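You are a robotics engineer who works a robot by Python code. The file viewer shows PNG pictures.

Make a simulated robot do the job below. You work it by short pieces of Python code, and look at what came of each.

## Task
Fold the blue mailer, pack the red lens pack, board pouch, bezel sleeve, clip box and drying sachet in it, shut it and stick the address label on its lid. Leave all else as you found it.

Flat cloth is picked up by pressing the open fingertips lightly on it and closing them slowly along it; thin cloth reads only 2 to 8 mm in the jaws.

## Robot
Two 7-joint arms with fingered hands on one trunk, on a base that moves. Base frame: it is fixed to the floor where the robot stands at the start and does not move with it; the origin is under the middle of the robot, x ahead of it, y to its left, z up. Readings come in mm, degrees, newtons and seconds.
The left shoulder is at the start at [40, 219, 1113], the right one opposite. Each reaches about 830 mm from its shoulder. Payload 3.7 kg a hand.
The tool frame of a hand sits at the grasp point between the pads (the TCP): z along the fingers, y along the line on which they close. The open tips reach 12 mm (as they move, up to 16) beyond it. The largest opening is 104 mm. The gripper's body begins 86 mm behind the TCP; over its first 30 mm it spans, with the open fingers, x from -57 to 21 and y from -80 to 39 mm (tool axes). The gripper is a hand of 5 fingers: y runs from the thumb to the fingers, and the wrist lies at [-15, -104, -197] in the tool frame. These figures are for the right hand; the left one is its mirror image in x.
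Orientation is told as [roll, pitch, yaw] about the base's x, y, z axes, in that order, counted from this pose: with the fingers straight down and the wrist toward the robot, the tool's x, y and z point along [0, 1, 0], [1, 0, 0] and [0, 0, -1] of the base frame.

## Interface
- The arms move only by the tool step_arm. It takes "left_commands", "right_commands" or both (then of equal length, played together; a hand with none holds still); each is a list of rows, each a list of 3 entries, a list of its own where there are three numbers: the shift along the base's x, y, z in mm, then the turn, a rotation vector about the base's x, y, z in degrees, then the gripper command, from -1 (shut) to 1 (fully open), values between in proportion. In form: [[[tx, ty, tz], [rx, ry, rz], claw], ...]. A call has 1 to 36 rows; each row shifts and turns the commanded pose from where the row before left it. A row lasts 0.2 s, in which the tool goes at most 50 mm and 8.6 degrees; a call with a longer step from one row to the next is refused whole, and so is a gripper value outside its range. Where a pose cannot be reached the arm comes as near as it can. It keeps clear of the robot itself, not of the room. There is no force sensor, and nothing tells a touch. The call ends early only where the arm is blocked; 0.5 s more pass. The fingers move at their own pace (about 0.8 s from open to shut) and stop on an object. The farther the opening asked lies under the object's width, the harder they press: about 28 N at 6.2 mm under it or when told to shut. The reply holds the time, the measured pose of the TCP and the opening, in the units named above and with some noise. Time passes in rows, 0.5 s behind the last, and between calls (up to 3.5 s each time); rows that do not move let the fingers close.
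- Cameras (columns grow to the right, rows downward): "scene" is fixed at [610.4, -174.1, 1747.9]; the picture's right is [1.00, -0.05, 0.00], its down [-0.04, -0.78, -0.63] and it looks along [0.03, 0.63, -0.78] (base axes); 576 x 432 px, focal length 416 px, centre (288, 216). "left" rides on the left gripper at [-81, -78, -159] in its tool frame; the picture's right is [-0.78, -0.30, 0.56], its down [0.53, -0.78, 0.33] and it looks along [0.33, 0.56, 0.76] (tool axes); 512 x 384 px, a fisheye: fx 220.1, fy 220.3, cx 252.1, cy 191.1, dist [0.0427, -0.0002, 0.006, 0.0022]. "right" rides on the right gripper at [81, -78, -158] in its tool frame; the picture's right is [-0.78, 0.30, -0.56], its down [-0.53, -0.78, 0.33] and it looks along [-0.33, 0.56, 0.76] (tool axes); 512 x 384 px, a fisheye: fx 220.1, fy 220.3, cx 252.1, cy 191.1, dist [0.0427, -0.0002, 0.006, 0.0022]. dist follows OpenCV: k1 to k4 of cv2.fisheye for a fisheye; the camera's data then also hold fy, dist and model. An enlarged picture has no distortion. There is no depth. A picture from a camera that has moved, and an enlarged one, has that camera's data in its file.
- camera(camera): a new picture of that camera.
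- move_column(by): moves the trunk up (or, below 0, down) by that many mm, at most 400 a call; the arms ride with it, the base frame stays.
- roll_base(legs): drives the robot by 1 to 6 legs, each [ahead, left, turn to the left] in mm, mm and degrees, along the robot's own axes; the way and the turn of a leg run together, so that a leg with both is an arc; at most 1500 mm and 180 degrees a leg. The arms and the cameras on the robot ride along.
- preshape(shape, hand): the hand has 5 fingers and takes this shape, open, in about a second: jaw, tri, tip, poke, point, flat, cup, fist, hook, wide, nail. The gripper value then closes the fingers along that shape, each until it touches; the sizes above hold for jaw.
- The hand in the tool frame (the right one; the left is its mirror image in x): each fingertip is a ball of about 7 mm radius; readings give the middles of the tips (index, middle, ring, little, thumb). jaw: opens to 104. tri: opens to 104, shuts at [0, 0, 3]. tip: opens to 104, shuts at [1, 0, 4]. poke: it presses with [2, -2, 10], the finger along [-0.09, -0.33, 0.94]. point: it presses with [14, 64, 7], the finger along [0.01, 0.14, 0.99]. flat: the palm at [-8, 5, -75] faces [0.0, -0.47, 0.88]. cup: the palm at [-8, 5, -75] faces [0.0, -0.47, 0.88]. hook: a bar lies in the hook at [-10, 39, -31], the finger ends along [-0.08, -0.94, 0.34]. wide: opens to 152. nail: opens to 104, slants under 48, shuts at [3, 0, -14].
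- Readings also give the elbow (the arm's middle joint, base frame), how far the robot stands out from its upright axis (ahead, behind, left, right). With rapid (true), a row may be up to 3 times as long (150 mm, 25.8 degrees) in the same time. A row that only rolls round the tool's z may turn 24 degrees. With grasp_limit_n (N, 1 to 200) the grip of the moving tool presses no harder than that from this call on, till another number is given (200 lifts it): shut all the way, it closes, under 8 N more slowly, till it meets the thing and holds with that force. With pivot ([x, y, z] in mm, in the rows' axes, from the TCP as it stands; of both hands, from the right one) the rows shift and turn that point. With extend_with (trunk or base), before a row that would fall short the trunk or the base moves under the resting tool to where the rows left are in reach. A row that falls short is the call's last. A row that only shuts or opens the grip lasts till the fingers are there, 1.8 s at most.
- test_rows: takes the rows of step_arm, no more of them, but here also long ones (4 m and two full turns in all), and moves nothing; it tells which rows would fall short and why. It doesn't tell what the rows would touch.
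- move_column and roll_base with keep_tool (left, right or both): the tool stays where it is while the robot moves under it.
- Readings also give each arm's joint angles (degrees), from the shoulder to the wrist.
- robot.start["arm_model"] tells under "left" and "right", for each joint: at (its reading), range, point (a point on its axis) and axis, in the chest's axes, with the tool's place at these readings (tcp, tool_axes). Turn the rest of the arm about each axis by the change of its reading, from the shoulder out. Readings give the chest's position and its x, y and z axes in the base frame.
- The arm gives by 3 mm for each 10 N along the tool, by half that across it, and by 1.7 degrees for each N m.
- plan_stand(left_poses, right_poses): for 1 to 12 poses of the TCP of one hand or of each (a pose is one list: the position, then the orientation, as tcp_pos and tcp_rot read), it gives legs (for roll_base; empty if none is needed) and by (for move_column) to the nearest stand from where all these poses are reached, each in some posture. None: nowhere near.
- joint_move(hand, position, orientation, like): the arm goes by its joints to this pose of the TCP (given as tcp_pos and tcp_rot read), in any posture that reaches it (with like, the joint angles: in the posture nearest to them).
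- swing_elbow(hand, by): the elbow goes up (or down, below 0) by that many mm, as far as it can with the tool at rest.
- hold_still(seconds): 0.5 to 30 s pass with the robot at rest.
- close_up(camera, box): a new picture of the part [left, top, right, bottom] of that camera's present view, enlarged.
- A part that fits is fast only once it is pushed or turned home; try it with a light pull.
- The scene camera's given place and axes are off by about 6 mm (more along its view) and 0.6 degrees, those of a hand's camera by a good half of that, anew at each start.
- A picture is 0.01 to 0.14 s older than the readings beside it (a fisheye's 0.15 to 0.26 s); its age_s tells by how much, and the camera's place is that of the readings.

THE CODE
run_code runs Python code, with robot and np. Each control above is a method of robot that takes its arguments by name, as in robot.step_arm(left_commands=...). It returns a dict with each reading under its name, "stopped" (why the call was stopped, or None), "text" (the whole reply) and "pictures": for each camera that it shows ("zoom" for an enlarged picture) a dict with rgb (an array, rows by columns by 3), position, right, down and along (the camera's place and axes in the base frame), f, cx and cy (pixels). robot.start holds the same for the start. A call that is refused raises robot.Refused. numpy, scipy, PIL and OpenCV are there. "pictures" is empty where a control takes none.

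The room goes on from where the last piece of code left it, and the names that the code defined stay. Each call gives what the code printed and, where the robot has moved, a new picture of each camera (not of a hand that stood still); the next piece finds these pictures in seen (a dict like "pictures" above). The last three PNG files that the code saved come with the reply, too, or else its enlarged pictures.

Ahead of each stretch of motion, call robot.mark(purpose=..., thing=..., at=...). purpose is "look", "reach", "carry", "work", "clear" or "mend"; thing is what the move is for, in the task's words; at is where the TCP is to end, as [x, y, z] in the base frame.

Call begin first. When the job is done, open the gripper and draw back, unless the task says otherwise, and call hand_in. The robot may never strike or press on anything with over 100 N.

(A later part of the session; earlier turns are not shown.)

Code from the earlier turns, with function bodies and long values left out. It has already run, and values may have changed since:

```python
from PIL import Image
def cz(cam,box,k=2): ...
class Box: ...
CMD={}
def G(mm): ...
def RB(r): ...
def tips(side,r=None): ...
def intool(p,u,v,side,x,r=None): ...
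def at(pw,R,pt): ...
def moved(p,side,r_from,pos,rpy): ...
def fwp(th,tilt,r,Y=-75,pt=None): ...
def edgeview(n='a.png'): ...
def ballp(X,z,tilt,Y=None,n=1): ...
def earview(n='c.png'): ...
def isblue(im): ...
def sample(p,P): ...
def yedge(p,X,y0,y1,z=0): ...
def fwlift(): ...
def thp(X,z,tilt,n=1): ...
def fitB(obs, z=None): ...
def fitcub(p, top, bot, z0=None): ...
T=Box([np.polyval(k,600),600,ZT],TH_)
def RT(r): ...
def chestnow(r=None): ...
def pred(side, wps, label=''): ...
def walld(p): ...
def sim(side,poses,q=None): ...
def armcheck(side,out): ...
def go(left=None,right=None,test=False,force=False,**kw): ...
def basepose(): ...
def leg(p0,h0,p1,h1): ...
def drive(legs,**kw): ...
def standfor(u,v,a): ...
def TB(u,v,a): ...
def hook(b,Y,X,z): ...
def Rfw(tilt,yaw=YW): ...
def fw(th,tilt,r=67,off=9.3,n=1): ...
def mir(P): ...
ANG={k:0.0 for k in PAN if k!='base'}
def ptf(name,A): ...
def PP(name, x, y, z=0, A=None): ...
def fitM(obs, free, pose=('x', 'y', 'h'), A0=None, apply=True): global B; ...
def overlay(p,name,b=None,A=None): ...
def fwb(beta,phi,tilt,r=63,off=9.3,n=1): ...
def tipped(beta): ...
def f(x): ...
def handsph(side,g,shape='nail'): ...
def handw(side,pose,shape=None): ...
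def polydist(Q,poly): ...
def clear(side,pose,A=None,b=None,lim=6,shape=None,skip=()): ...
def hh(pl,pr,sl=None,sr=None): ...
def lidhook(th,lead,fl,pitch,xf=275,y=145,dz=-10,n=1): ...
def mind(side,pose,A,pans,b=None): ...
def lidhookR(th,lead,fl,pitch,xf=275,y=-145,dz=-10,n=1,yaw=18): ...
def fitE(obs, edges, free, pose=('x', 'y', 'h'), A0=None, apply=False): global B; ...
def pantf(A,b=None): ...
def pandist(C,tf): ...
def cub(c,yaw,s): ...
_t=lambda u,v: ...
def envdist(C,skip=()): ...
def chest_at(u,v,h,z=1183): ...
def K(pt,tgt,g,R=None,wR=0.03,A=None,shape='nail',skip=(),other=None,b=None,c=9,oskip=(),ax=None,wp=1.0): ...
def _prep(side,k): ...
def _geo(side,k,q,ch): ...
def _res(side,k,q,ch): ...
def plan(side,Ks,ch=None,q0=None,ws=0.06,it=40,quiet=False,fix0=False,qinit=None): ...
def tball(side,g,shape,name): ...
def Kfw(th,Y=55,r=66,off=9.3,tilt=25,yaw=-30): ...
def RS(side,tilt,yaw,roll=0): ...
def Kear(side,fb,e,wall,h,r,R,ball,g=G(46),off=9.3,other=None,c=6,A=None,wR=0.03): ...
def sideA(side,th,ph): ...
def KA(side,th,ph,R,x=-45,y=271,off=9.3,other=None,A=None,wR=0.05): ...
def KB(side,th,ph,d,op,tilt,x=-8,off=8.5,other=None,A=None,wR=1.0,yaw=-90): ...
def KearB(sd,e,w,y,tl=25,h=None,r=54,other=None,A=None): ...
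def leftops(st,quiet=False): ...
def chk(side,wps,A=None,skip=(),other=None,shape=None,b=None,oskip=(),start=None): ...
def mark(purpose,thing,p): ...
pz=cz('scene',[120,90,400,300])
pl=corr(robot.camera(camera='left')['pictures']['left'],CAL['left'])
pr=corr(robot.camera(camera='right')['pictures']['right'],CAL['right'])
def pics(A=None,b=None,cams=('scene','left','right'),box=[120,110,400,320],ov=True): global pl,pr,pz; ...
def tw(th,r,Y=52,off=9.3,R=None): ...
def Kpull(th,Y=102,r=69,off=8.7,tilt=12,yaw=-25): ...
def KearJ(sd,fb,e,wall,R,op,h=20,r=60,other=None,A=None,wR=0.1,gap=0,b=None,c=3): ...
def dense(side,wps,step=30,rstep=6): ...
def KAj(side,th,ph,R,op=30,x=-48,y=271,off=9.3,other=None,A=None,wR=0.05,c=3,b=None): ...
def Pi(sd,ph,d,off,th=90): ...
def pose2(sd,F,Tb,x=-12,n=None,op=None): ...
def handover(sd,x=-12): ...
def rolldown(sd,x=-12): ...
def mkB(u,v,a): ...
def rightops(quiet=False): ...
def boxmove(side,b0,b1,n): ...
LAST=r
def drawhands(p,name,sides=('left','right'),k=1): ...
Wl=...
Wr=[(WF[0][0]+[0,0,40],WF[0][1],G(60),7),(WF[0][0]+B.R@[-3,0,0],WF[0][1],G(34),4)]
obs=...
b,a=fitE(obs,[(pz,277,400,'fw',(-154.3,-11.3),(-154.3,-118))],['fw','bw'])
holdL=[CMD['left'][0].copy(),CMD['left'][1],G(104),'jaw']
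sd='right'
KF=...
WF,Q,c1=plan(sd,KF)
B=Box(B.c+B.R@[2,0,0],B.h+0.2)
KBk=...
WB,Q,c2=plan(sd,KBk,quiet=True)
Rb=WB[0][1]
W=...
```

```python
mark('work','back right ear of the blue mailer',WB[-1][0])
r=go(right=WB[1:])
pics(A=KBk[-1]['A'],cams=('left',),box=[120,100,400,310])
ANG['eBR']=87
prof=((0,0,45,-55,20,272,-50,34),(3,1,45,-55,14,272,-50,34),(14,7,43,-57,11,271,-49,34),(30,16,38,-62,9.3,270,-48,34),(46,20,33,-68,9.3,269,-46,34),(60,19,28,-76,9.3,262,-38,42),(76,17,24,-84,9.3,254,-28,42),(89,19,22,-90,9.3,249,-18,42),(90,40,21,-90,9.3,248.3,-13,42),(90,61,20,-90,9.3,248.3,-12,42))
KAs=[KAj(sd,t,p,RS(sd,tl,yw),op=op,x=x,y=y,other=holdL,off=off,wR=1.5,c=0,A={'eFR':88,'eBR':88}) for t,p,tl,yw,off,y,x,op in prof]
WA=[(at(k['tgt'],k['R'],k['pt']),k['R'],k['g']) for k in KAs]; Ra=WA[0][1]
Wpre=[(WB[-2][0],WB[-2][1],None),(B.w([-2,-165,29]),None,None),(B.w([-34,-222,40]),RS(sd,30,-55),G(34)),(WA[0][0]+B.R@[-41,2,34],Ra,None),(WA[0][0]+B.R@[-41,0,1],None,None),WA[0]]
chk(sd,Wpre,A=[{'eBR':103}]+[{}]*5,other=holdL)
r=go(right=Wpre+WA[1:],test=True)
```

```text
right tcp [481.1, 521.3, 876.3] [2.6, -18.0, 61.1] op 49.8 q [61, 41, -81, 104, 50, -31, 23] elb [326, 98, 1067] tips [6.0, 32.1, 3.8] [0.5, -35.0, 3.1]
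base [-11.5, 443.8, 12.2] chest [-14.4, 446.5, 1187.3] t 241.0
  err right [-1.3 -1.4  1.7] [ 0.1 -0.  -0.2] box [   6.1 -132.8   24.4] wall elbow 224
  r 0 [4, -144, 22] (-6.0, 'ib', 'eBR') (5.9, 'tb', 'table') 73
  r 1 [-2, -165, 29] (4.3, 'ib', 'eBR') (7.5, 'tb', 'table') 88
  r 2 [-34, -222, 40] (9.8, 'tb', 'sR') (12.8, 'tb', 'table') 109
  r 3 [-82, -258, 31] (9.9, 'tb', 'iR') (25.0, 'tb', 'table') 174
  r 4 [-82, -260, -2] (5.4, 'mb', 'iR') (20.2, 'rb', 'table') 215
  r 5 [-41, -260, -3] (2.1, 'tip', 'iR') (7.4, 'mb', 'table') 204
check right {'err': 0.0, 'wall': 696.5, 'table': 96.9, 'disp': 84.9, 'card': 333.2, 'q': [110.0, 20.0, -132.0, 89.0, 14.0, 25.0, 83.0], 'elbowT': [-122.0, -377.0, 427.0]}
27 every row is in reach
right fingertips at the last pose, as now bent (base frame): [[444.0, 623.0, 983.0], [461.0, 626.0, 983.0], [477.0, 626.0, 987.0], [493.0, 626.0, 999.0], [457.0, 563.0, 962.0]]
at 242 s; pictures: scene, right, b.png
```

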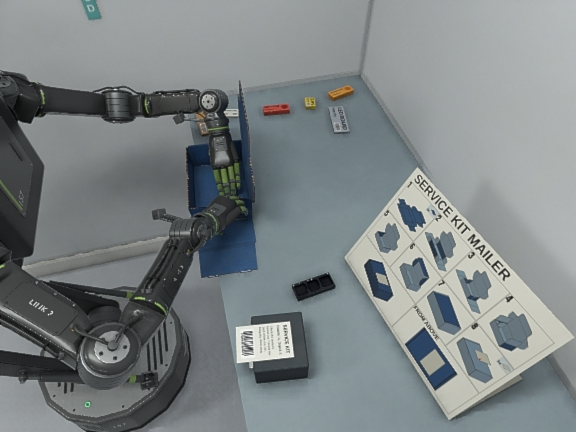

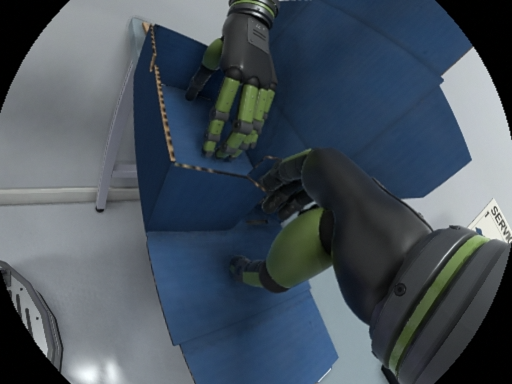

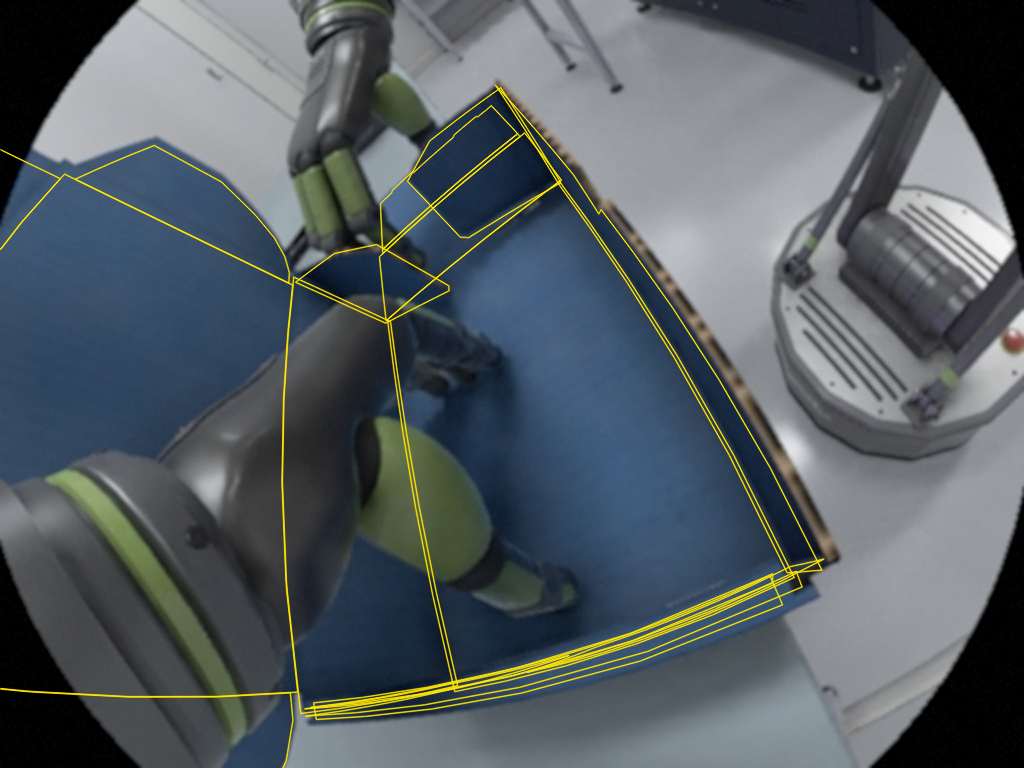

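```python
mark('reach','right side wall of the blue mailer',WA[0][0])
r=go(right=Wpre[:5])
pics(box=[120,100,400,310])
print(armcheck('right',sim('right',dense('right',WA))))
```

```text
right tcp [407.6, 385.0, 851.3] [0.1, -45.2, 61.6] op 35.4 q [6, 63, -46, 113, 23, 14, 23] elb [158, -25, 1032] tips [6.4, 23.8, 3.8] [0.1, -24.3, 3.0]
base [-11.5, 443.8, 12.2] chest [-14.5, 446.4, 1185.6] t 245.1
  err right [-0.8  0.   1.2] [ 0.2 -0.  -0.2] box [ -83.  -259.4   -0.6] wall elbow 221
{'err': np.float64(0.037202783253112284), 'wall': np.float64(696.4815369603471), 'table': np.float64(96.95933392416677), 'disp': np.float64(84.9481626937839), 'card': np.float64(333.2530715093582), 'q': array([ 110.,   20., -133.,   89.,   15.,   25.,   82.]), 'elbowT': array([-123., -376.,  428.])}
at 247 s; pictures: scene, right, a.png, b.png, c.png
```

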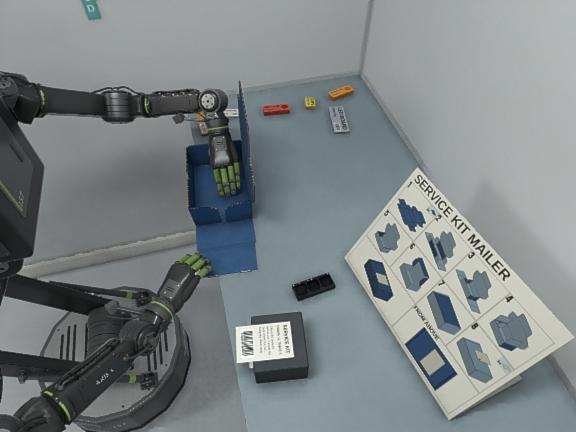

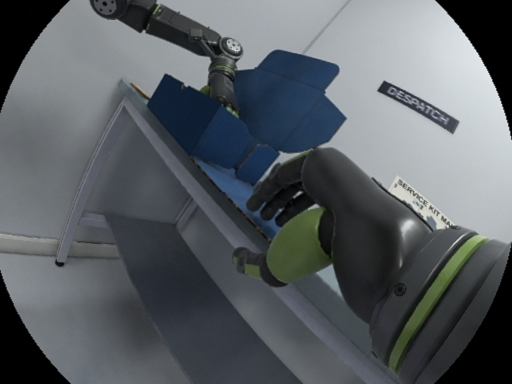

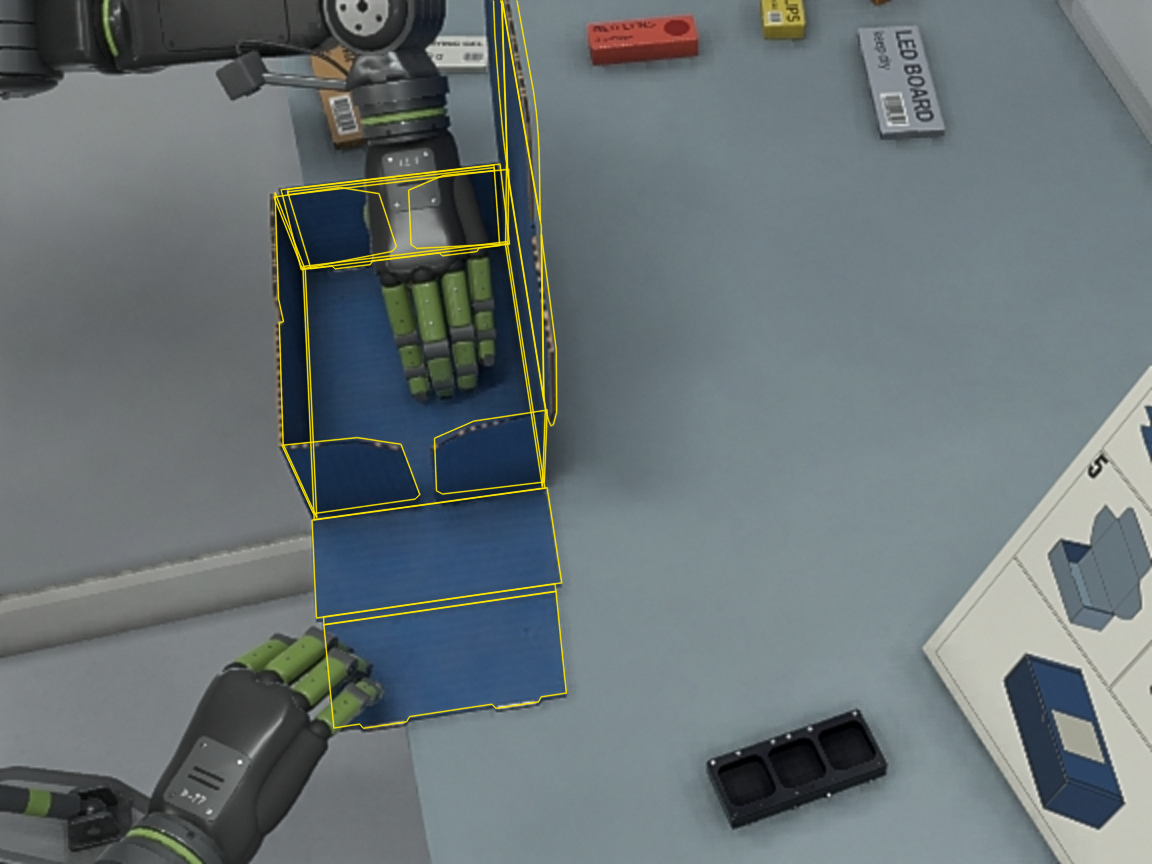

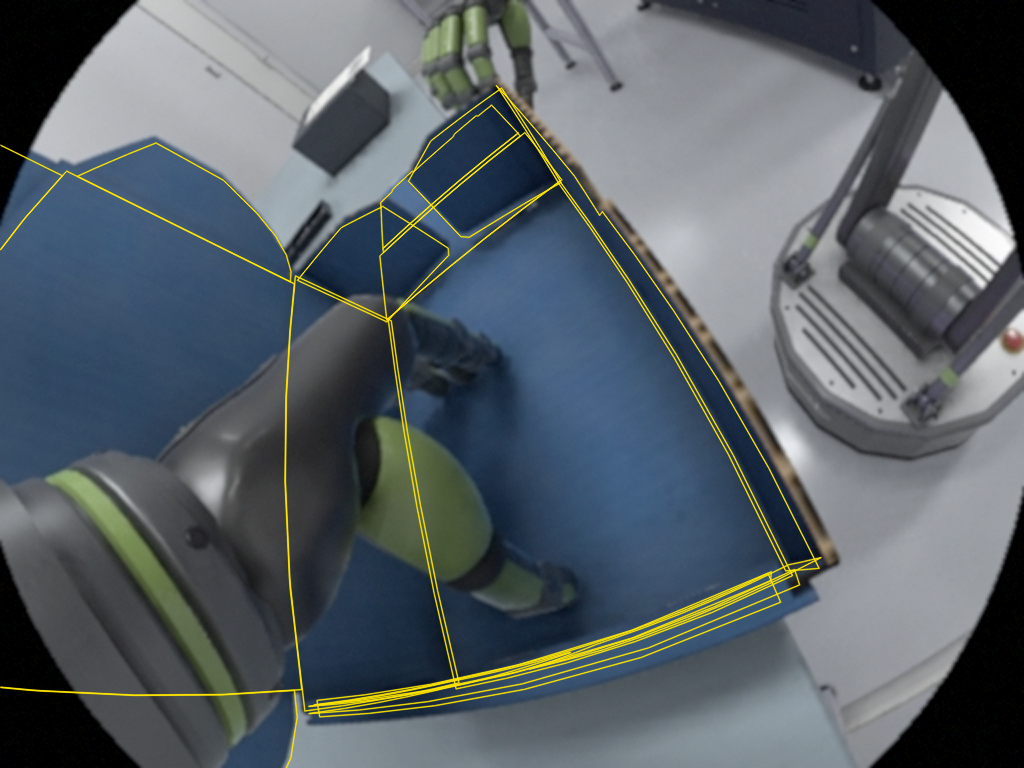

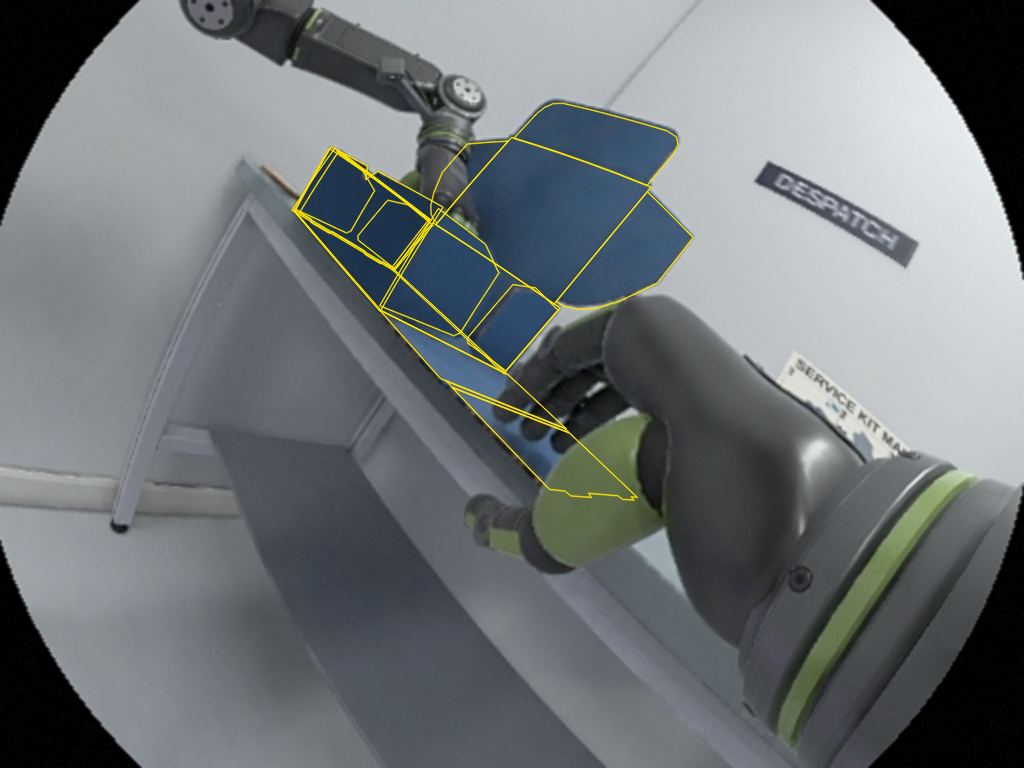

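```python
mark('work','right side wall of the blue mailer',WA[-1][0])
r=go(right=WA[:5])
pics(A=KAs[4]['A'],cams=('scene','right'),box=[120,100,400,310])
```

```text
right tcp [444.0, 454.6, 982.6] [0.0, -33.2, 74.8] op 32.8 q [96, 61, -117, 118, 2, 5, 78] elb [291, 12, 1197] tips [6.4, 23.8, 3.8] [0.0, -24.0, 2.2]
base [-11.5, 443.8, 12.2] chest [-14.0, 445.5, 1187.3] t 250.1
  err right [0.2 1.  1. ] [ 0.2 -0.1 -0. ] box [ -38.6 -194.6  130.7] wall elbow 221
at 251 s; pictures: scene, right, a.png, c.png
```

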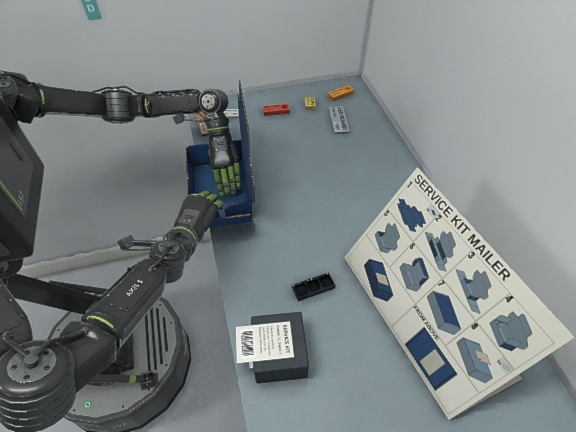

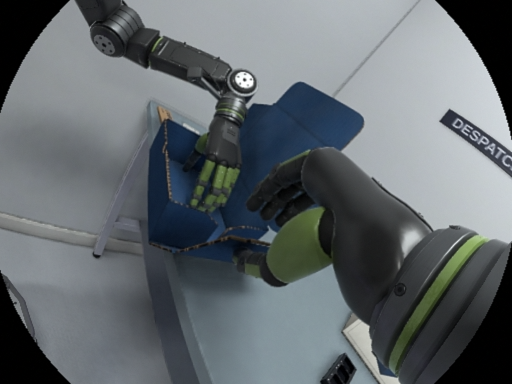

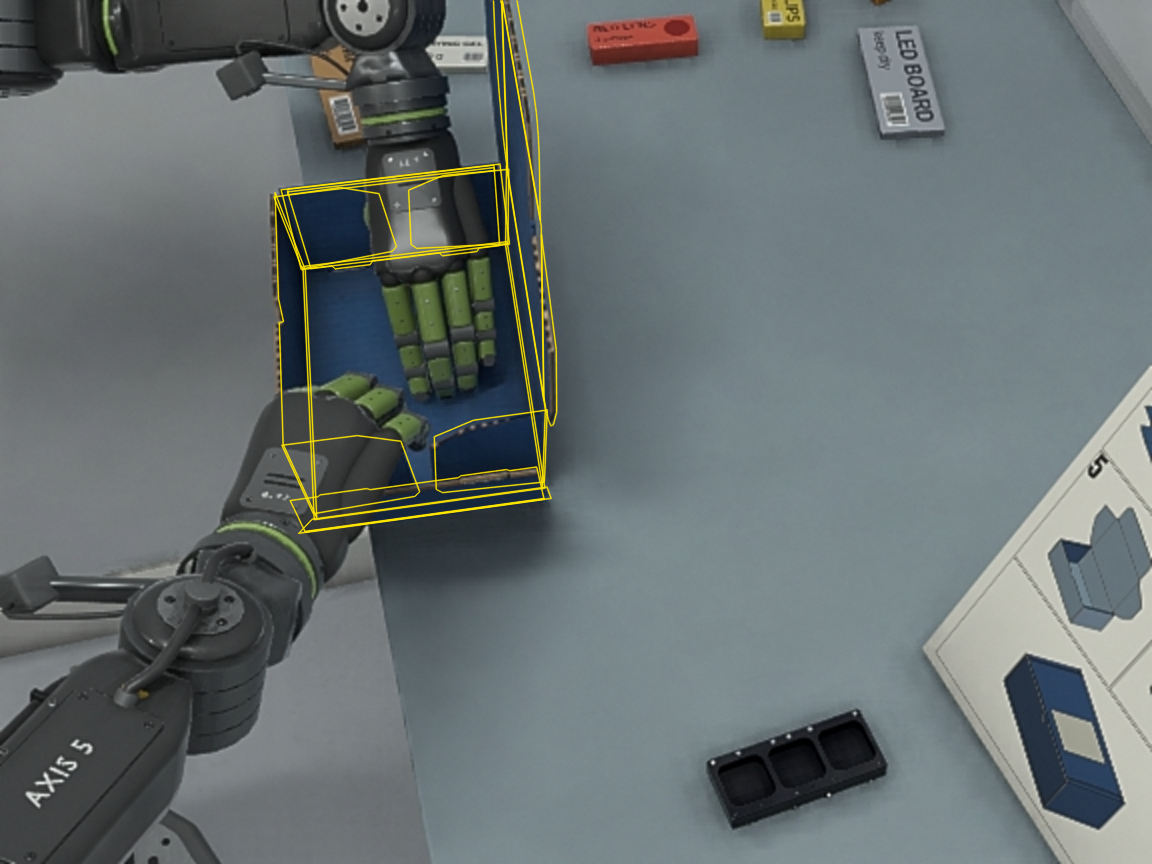

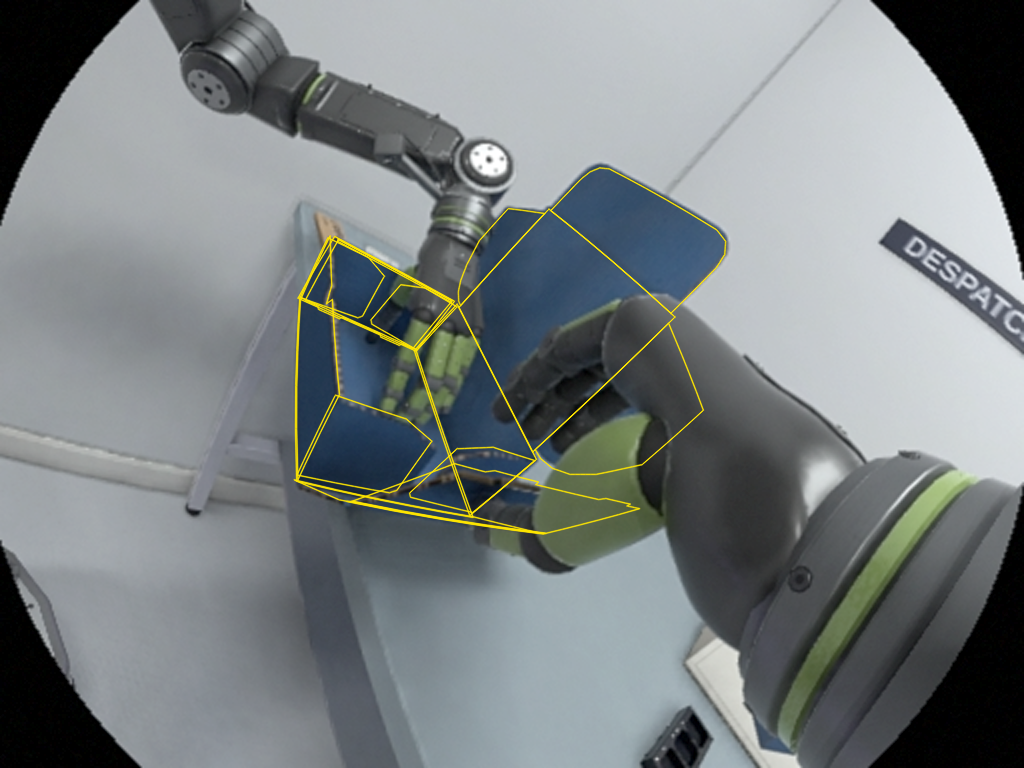

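```python
Ae={'eFR':90,'eBR':90}
WH,AH=handover('right')
chk(sd,WH,A=[{**Ae,**a} for a in AH],skip=('tb','ib','mb','rb'),other=holdL,start=WA[-1])
print(clear('left',holdL[:3],{**Ae,**AH[0]},lim=30,skip=('tb','ib','mb','rb','idip','mdip','rdip','lb','tip'))) 
print([round(mind('left',holdL[:3],{**Ae,**sideA(sd,90,p)},['iR'])[0]) for p in (60,80,90,100,120,140)])
print(armcheck('right',sim('right',dense('right',WA[5:]+WH))))
```

```text
r 0 [-12, -51, 112] (18.8, 'tip', 'iR') (111.5, 'tip', 'table') 26
  r 1 [-12, -69, 106] (18.0, 'tip', 'iR') (109.2, 'tip', 'table') 29
  r 2 [-12, -68, 104] (12.6, 'mdip', 'iR') (110.0, 'tip', 'table') 44
  r 3 [-12, -100, 103] (12.9, 'mdip', 'iR') (111.0, 'mdip', 'table') 45
  r 4 [-12, -96, 81] (13.1, 'tip', 'sR') (79.5, 'tip', 'table') 41
[(16.3, 'wrist', 'lfL'), (18.1, 'then', 'bL'), (18.1, 'then', 'iL'), (19.5, 'then2', 'bL'), (19.5, 'then2', 'iL')]
[54, 34, 29, 25, 22, 32]
{'err': np.float64(0.03621816649985106), 'wall': np.float64(648.1543869562447), 'table': np.float64(186.804120572819), 'disp': np.float64(139.92642630749515), 'card': np.float64(313.99670748384716), 'q': array([ 104.,   25., -131.,   89.,    2.,   25.,   87.]), 'elbowT': array([-124., -403.,  399.])}
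at 251 s; pictures: none, as the robot has not moved
```

```python
mark('work','right inner wall of the blue mailer',WH[2][0])
r=go(right=WA[5:]+WH[:3])
pics(A={**Ae,**AH[2]},cams=('left','right'))
```

```text
right tcp [454.1, 584.5, 958.3] [0.2, -1.4, 96.6] op 12.7 q [118, 8, -141, 85, 0, 28, 106] elb [358, 272, 1321] tips [6.1, 8.8, 2.6] [1.5, 0.3, -2.1]
base [-11.5, 443.8, 12.2] chest [-13.4, 447.6, 1184.3] t 255.1
  err right [-1.3  1.1  2.6] [ 0.4  0.2 -0.2] box [-13.1 -66.9 106.4] wall elbow 220
at 256 s; pictures: scene, right, b.png, c.png
```

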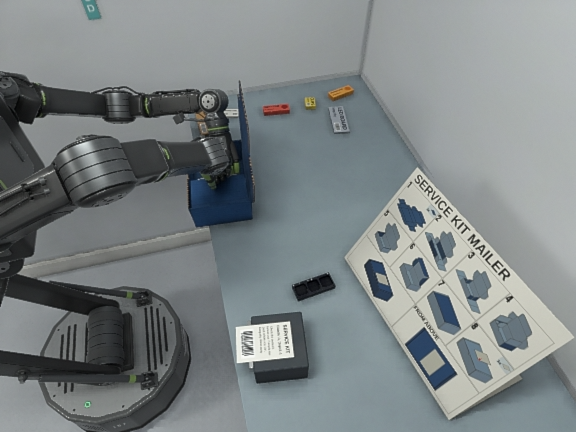

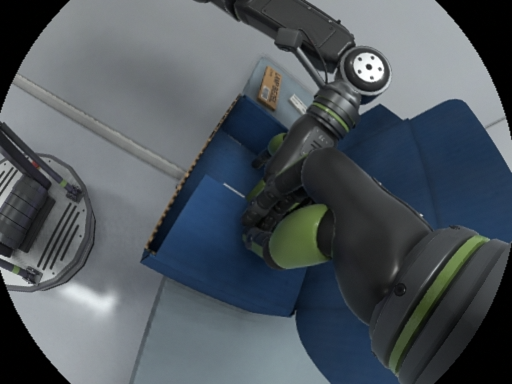

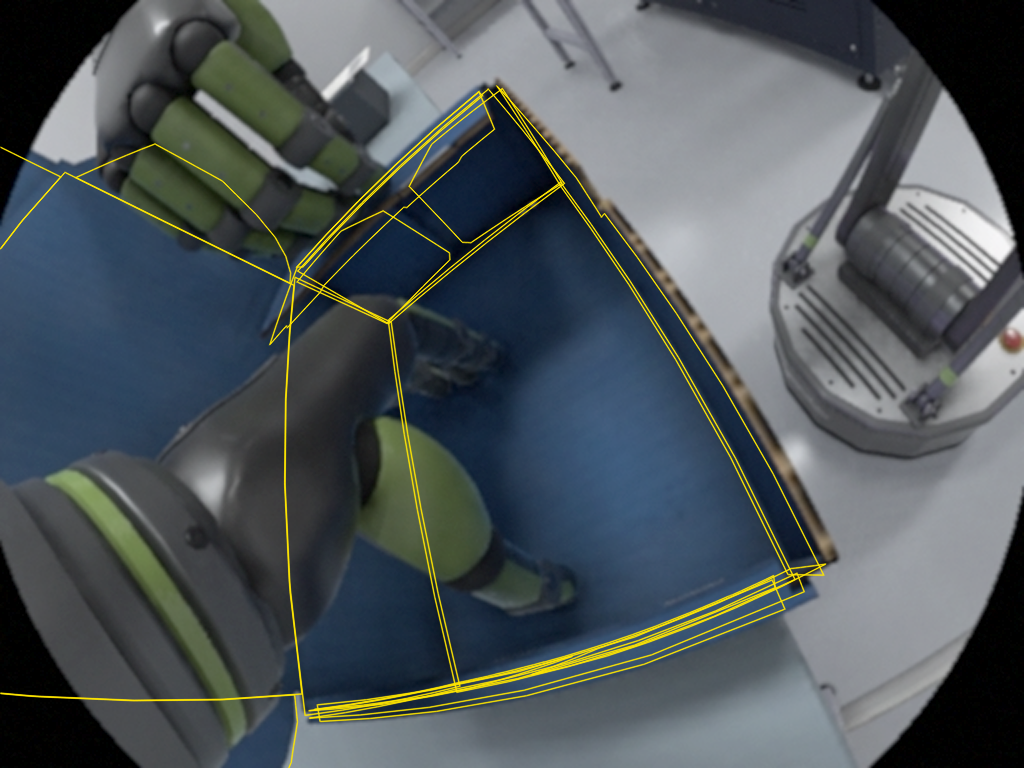

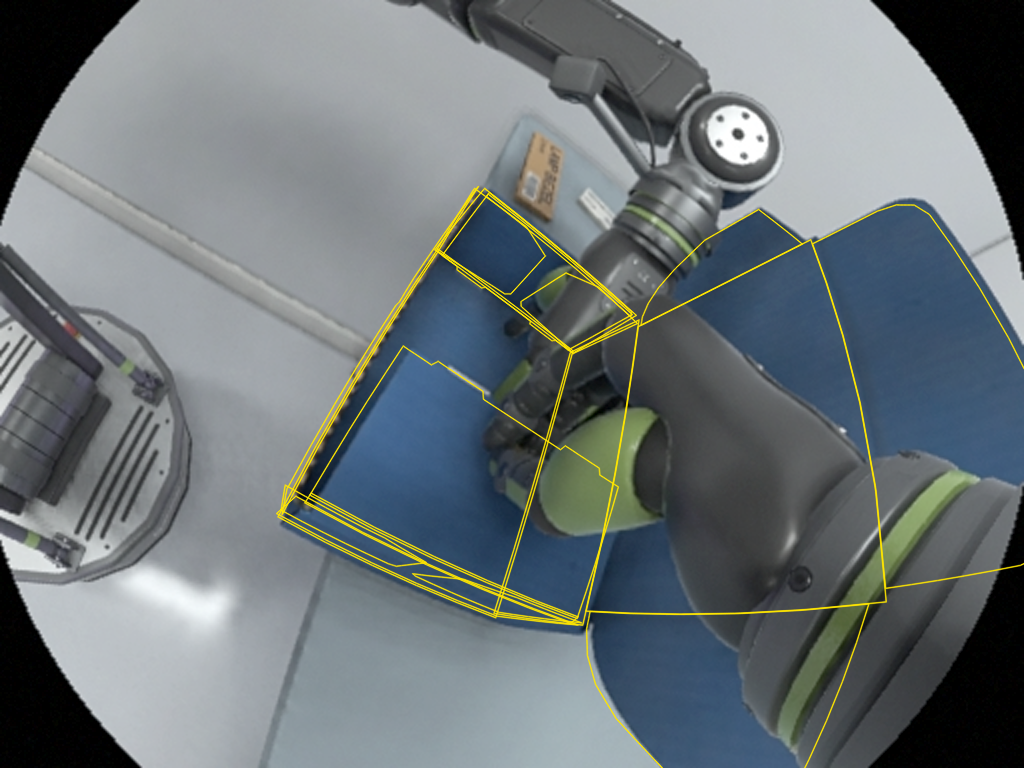

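```python
def rolldown(sd,x=-12):
    pr_=((110,58,(131,56)),(130,55,(130.5,48)),(148,52,(130,41)),(164,49,(130,36)))
    return [pose2(sd,Pi(sd,p,d,8.5),t,x,2) for p,d,t in pr_],[sideA(sd,90,p[0]) for p in pr_]
WR,AR=rolldown('right')
WR.append((B.w([-12,-115,36]),RS('right',-2,-90),G(14),2))
n0=len(dense('right',WH[3:]))
Wl=[(None,None,None,n0+1),(CMD['left'][0]+[0,0,18],None,None,2)]
print(armcheck('right',sim('right',dense('right',WH[3:]+WR))))
mark('work','right inner wall of the blue mailer',WR[-1][0])
r=go(right=WH[3:]+WR,left=Wl)
pics(A={**Ae,**sideA(sd,90,178)},box=[120,100,400,310])
```

```text
{'err': np.float64(1.4928439704646337), 'wall': np.float64(656.1038160105766), 'table': np.float64(179.34967954061239), 'disp': np.float64(166.3794836052108), 'card': np.float64(314.00087263750254), 'q': array([ 111.,   11., -144.,   86.,   -7.,   24.,  104.]), 'elbowT': array([-113., -331.,  433.])}
left tcp [459.7, 690.3, 872.2] [0.1, -0.1, -81.8] op 103.1 q [51, 28, -41, 75, 83, -87, -64] elb [179, 848, 1016] tips [-6.1, 57.4, 3.2] [-0.3, -59.1, 2.2]
right tcp [461.6, 543.2, 896.4] [-0.6, 1.2, 96.8] op 26.9 q [110, 14, -140, 87, -16, 24, 111] elb [372, 240, 1278] tips [5.3, 20.2, 2.6] [0.8, -10.1, 0.7]
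base [-11.5, 443.9, 12.2] chest [-13.9, 448.1, 1185.6] t 260.4
  err left [-1.1  3.5  0.3] [-0.1 -0.1  0.2] box [ 5.  37.5 20.3] wall elbow 223
  err right [0.6 6.4 8.5] [ 0.9 -0.5 -0. ] box [ -10.6 -108.8   44.5] wall elbow 223
at 260 s; pictures: scene, right, left, a.png, b.png, c.png
```

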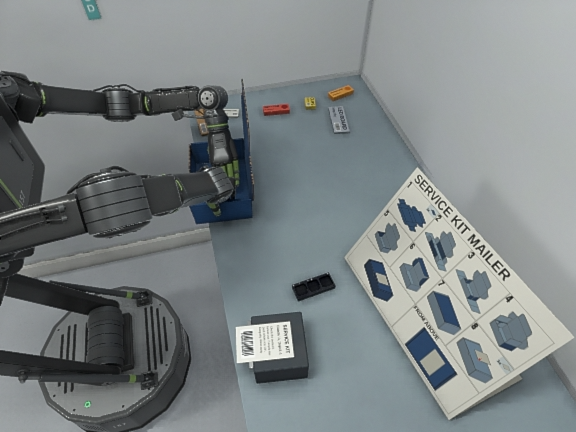

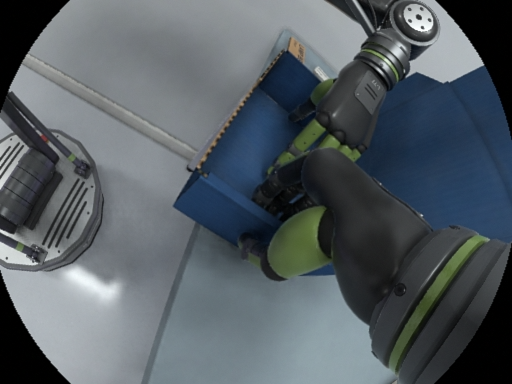

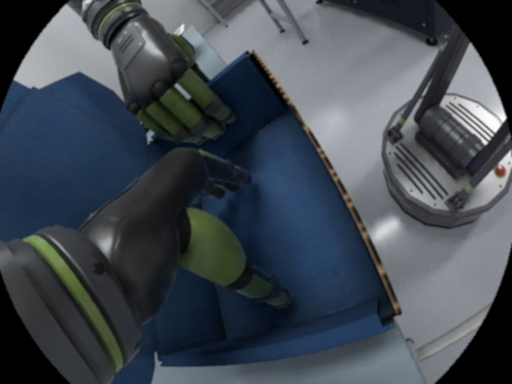

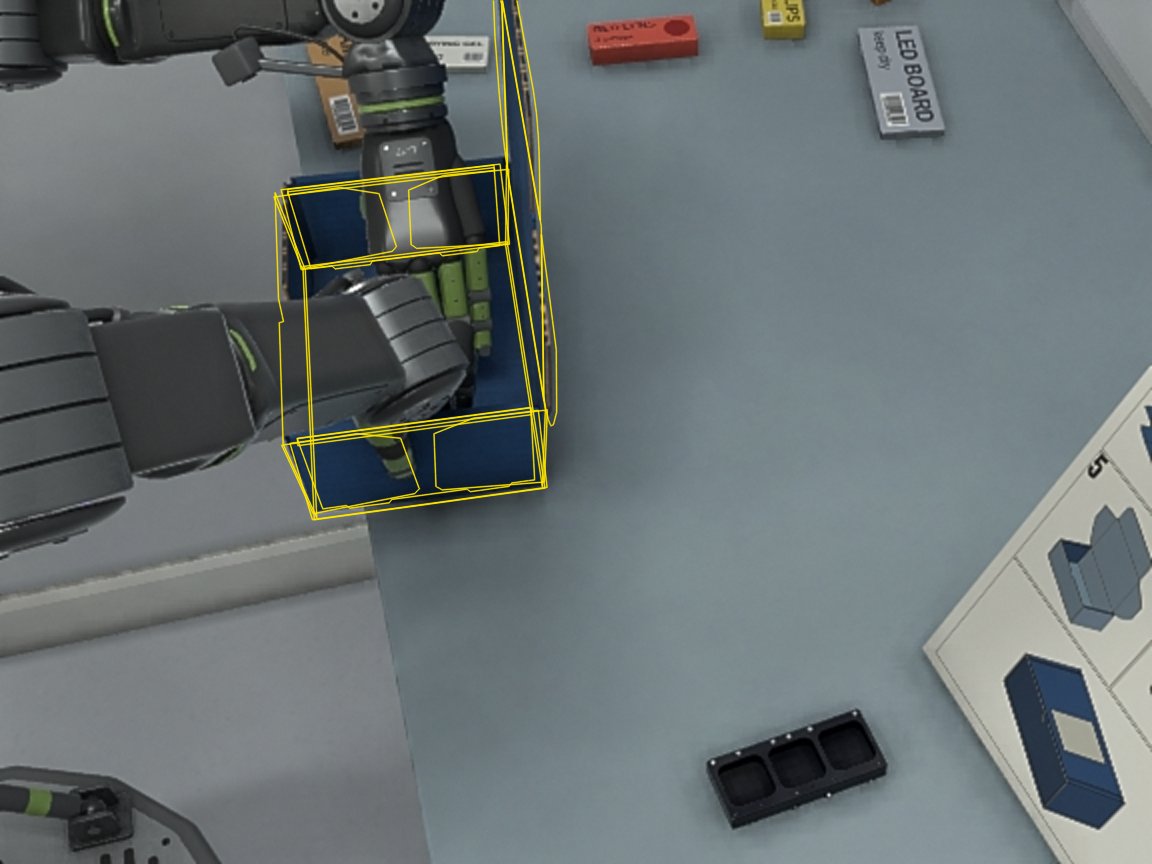

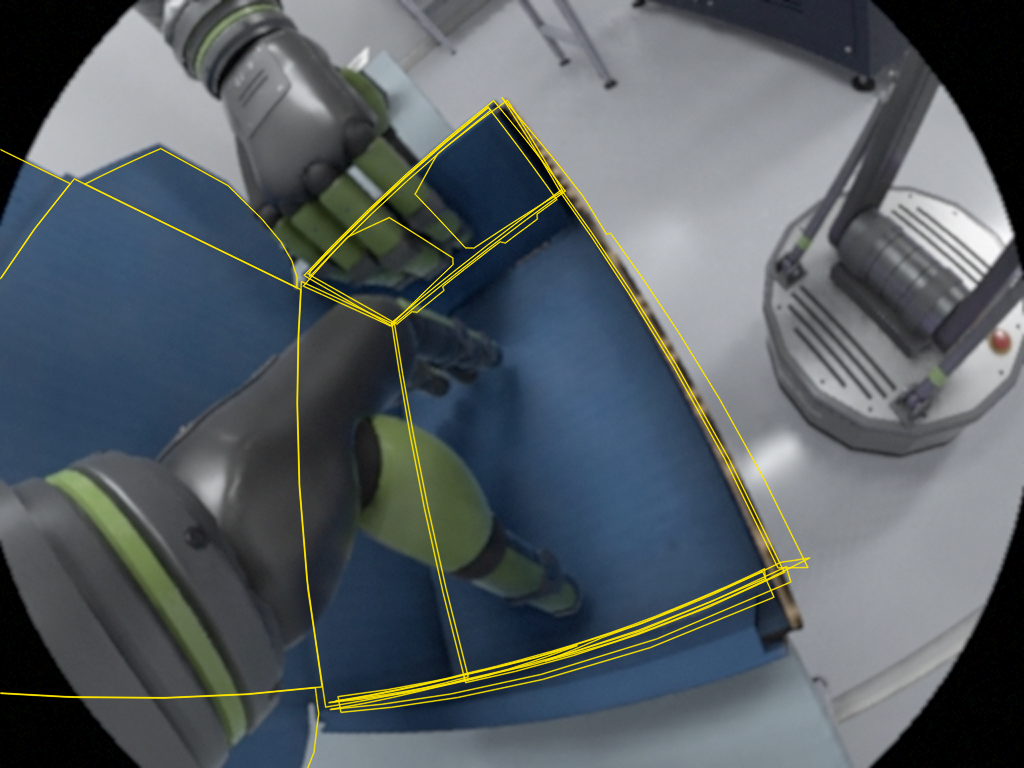

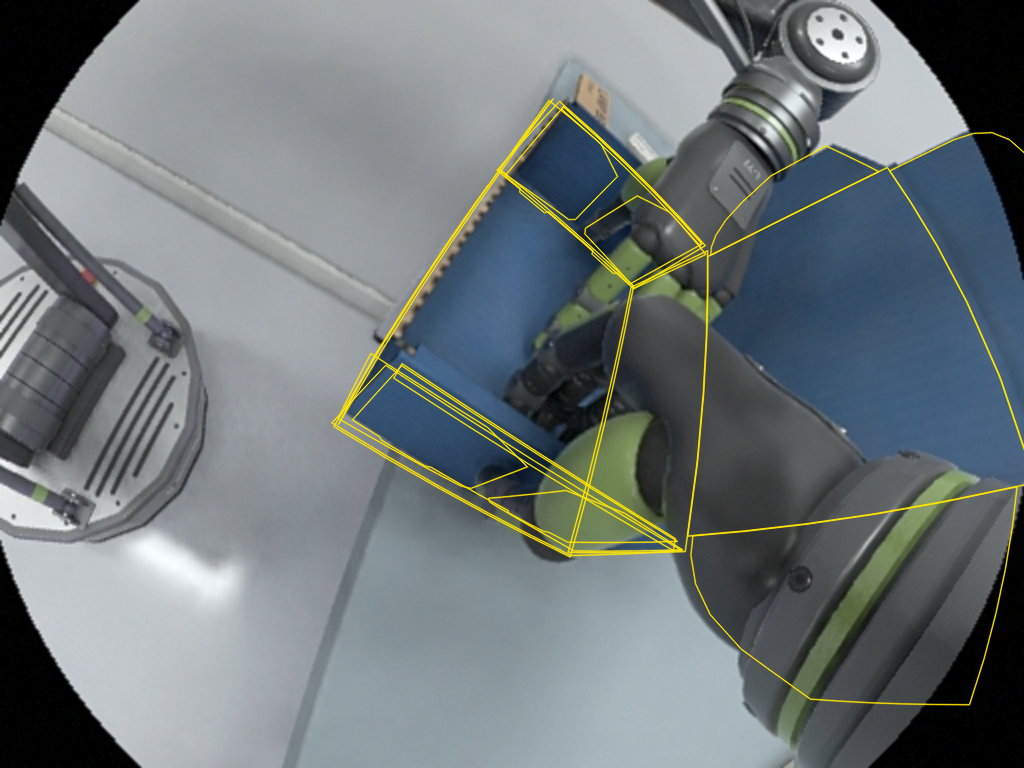

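```python
p=np.array(LAST['right_tcp_pos'])+[0,-1.5,0.5]
r=go(right=[(p,None,None,1),(p,None,-1,1),(p,None,-1,2)])
pics(A={**Ae,**sideA(sd,90,180)},box=[120,100,400,310],cams=('scene','right'))
z=cz('left',[130,30,300,190]); Image.fromarray(np.clip(255*(z['rgb']/255.)**0.7,0,255).astype(np.uint8)).save('b.png')
```

```text
right tcp [460.9, 543.8, 898.0] [-0.2, 1.6, 96.7] op 23.6 q [111, 13, -140, 87, -16, 25, 112] elb [372, 246, 1282] tips [6.1, 17.4, 3.0] [1.8, -11.6, 1.3]
base [-11.4, 443.8, 12.2] chest [-11.2, 448.5, 1185.3] t 261.9
  err right [-0.7  2.1  1.1] [ 0.4 -0.2 -0.1] box [ -11.2 -108.1   46.1] wall elbow 218
at 262 s; pictures: scene, right, a.png, c.png, b.png
```

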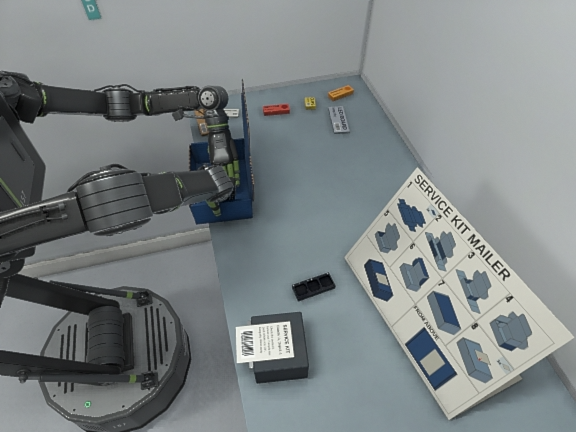

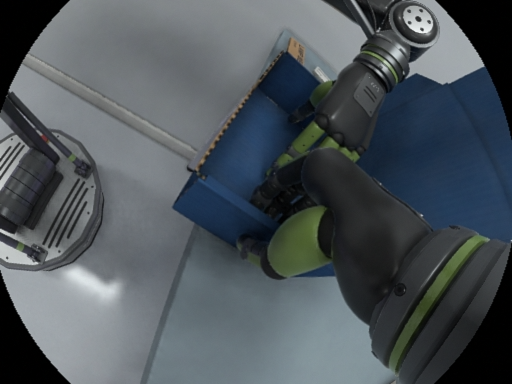

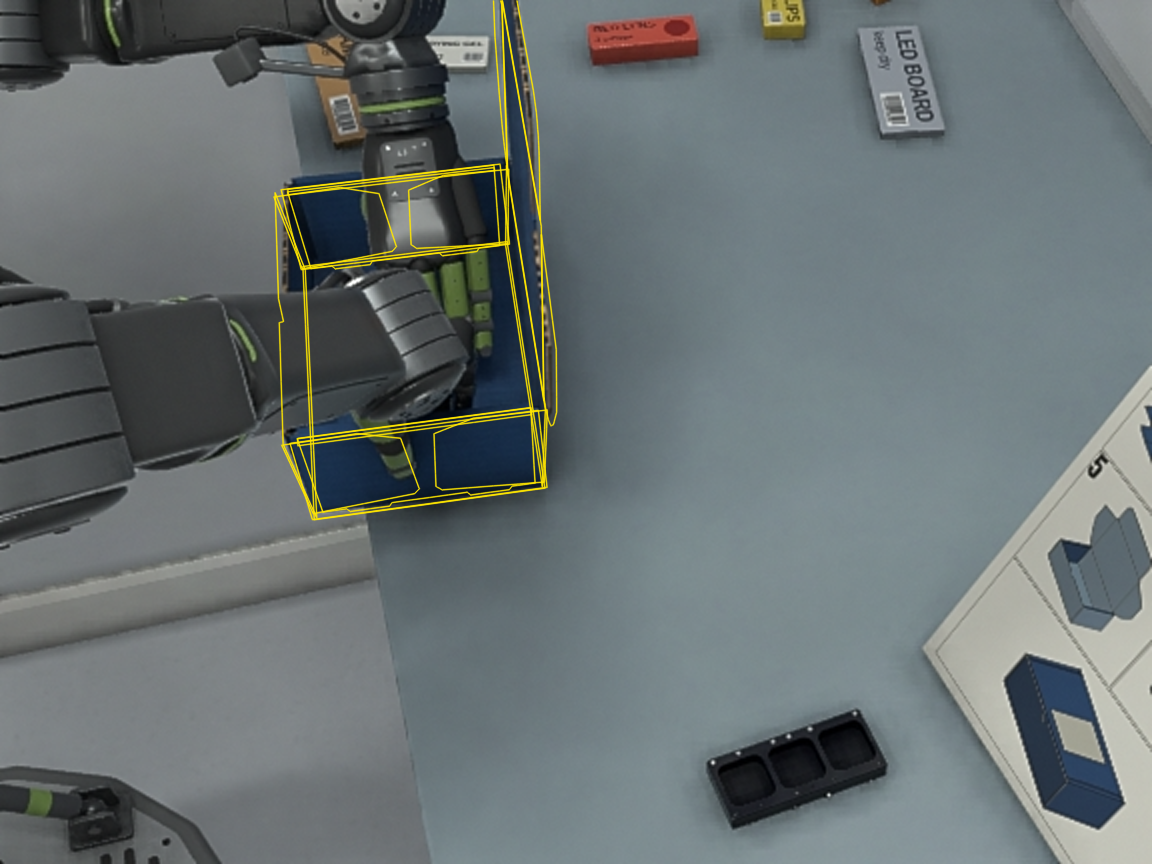

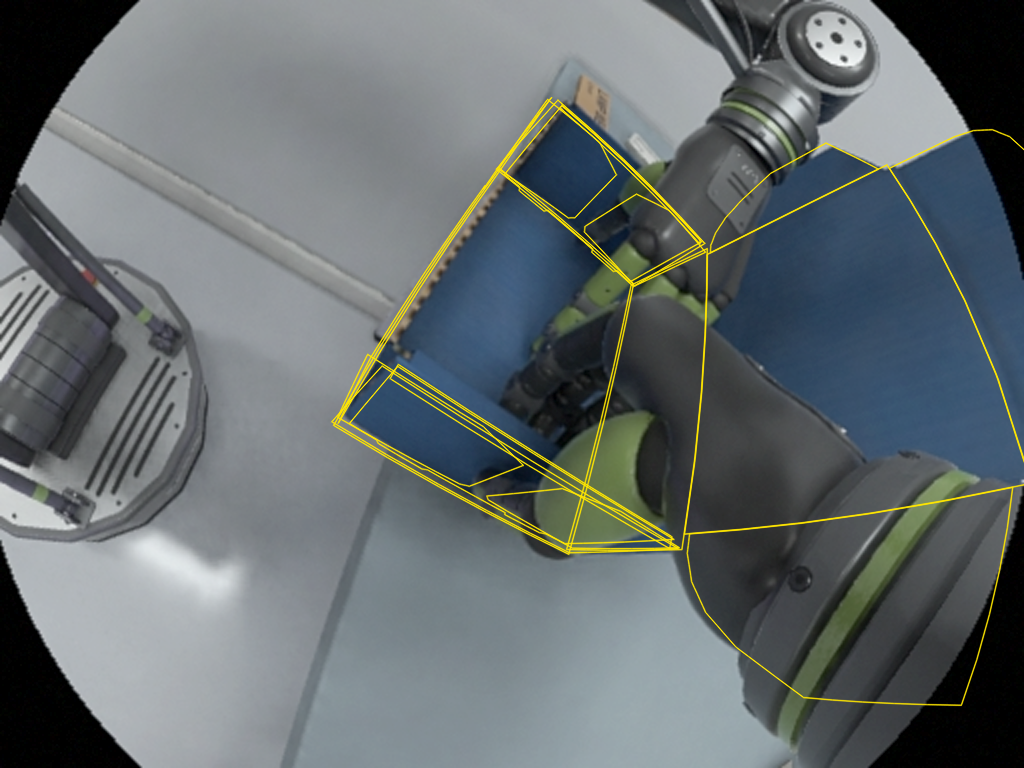

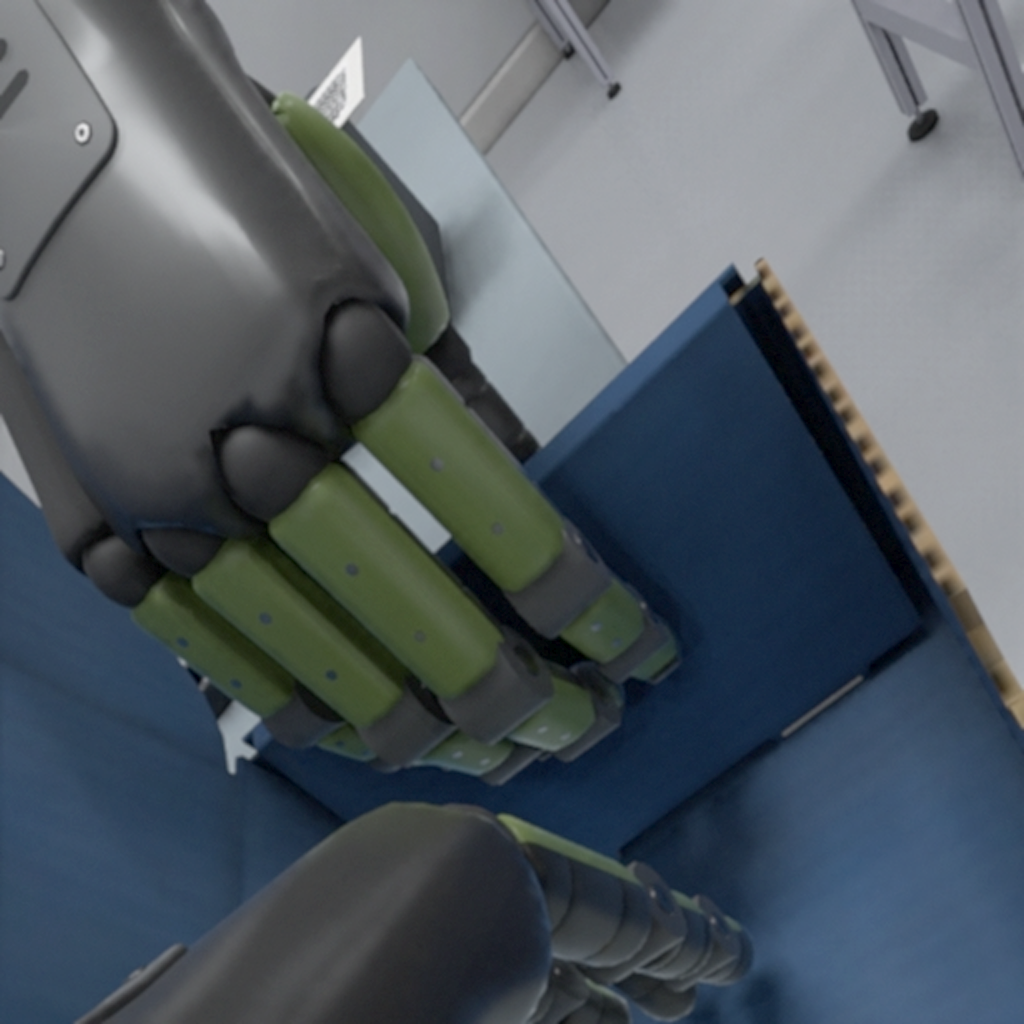

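```python
pb=B.l(CMD['right'][0]); print(pb)
R0=RS('right',-4,-90); R1=RS('right',3,-90)
W=[(None,None,G(40),2),(B.w([-12,-107,28]),R0,G(40),2),(B.w([-12,-110,28]),R0,-1,2),(B.w([-12,-112,29]),R1,-1,2)]
print(armcheck('right',sim('right',dense('right',W))))
print([round((x[2]+1)*52) for x in dense('right',W)])
W=[(None,None,G(40),1),(B.w([-12,-106,28]),R0,None,2),(B.w([-12,-106,28]),None,None,1),(B.w([-12,-108,28]),R0,-1,1),(B.w([-12,-111,29]),R1,-1,2),(None,None,None,1)]
print([round((x[2]+1)*52) for x in dense('right',W)])
mark('mend','right inner wall of the blue mailer',W[-2][0])
r=go(right=W)
z=cz('left',[130,30,300,190]); Image.fromarray(np.clip(255*(z['rgb']/255.)**0.7,0,255).astype(np.uint8)).save('b.png')
```

```text
[ -10.8 -110.2   45. ]
{'err': np.float64(0.011101846510698406), 'wall': np.float64(669.5238653469421), 'table': np.float64(166.2563705040475), 'disp': np.float64(173.67977662595294), 'card': np.float64(308.5245681390515), 'q': array([ 105.,   18., -136.,   87.,  -16.,   23.,  107.]), 'elbowT': array([-110., -365.,  403.])}
[20, 40, 40, 40, 20, 0, 0, 0]
[40, 40, 40, 40, 0, 0, 0, 0]
right tcp [458.9, 541.4, 880.5] [-0.1, -3.2, 96.9] op 27.1 q [104, 20, -133, 88, -24, 24, 113] elb [381, 210, 1244] tips [5.4, 19.9, 2.7] [0.8, -16.4, 1.6]
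base [-11.5, 443.8, 12.2] chest [-12.3, 448.2, 1184.5] t 264.6
  err right [-1.6  0.6 -0.4] [ 0.2 -0.1  0.1] box [ -13.5 -110.2   28.6] wall elbow 218
at 265 s; pictures: scene, right, b.png
```

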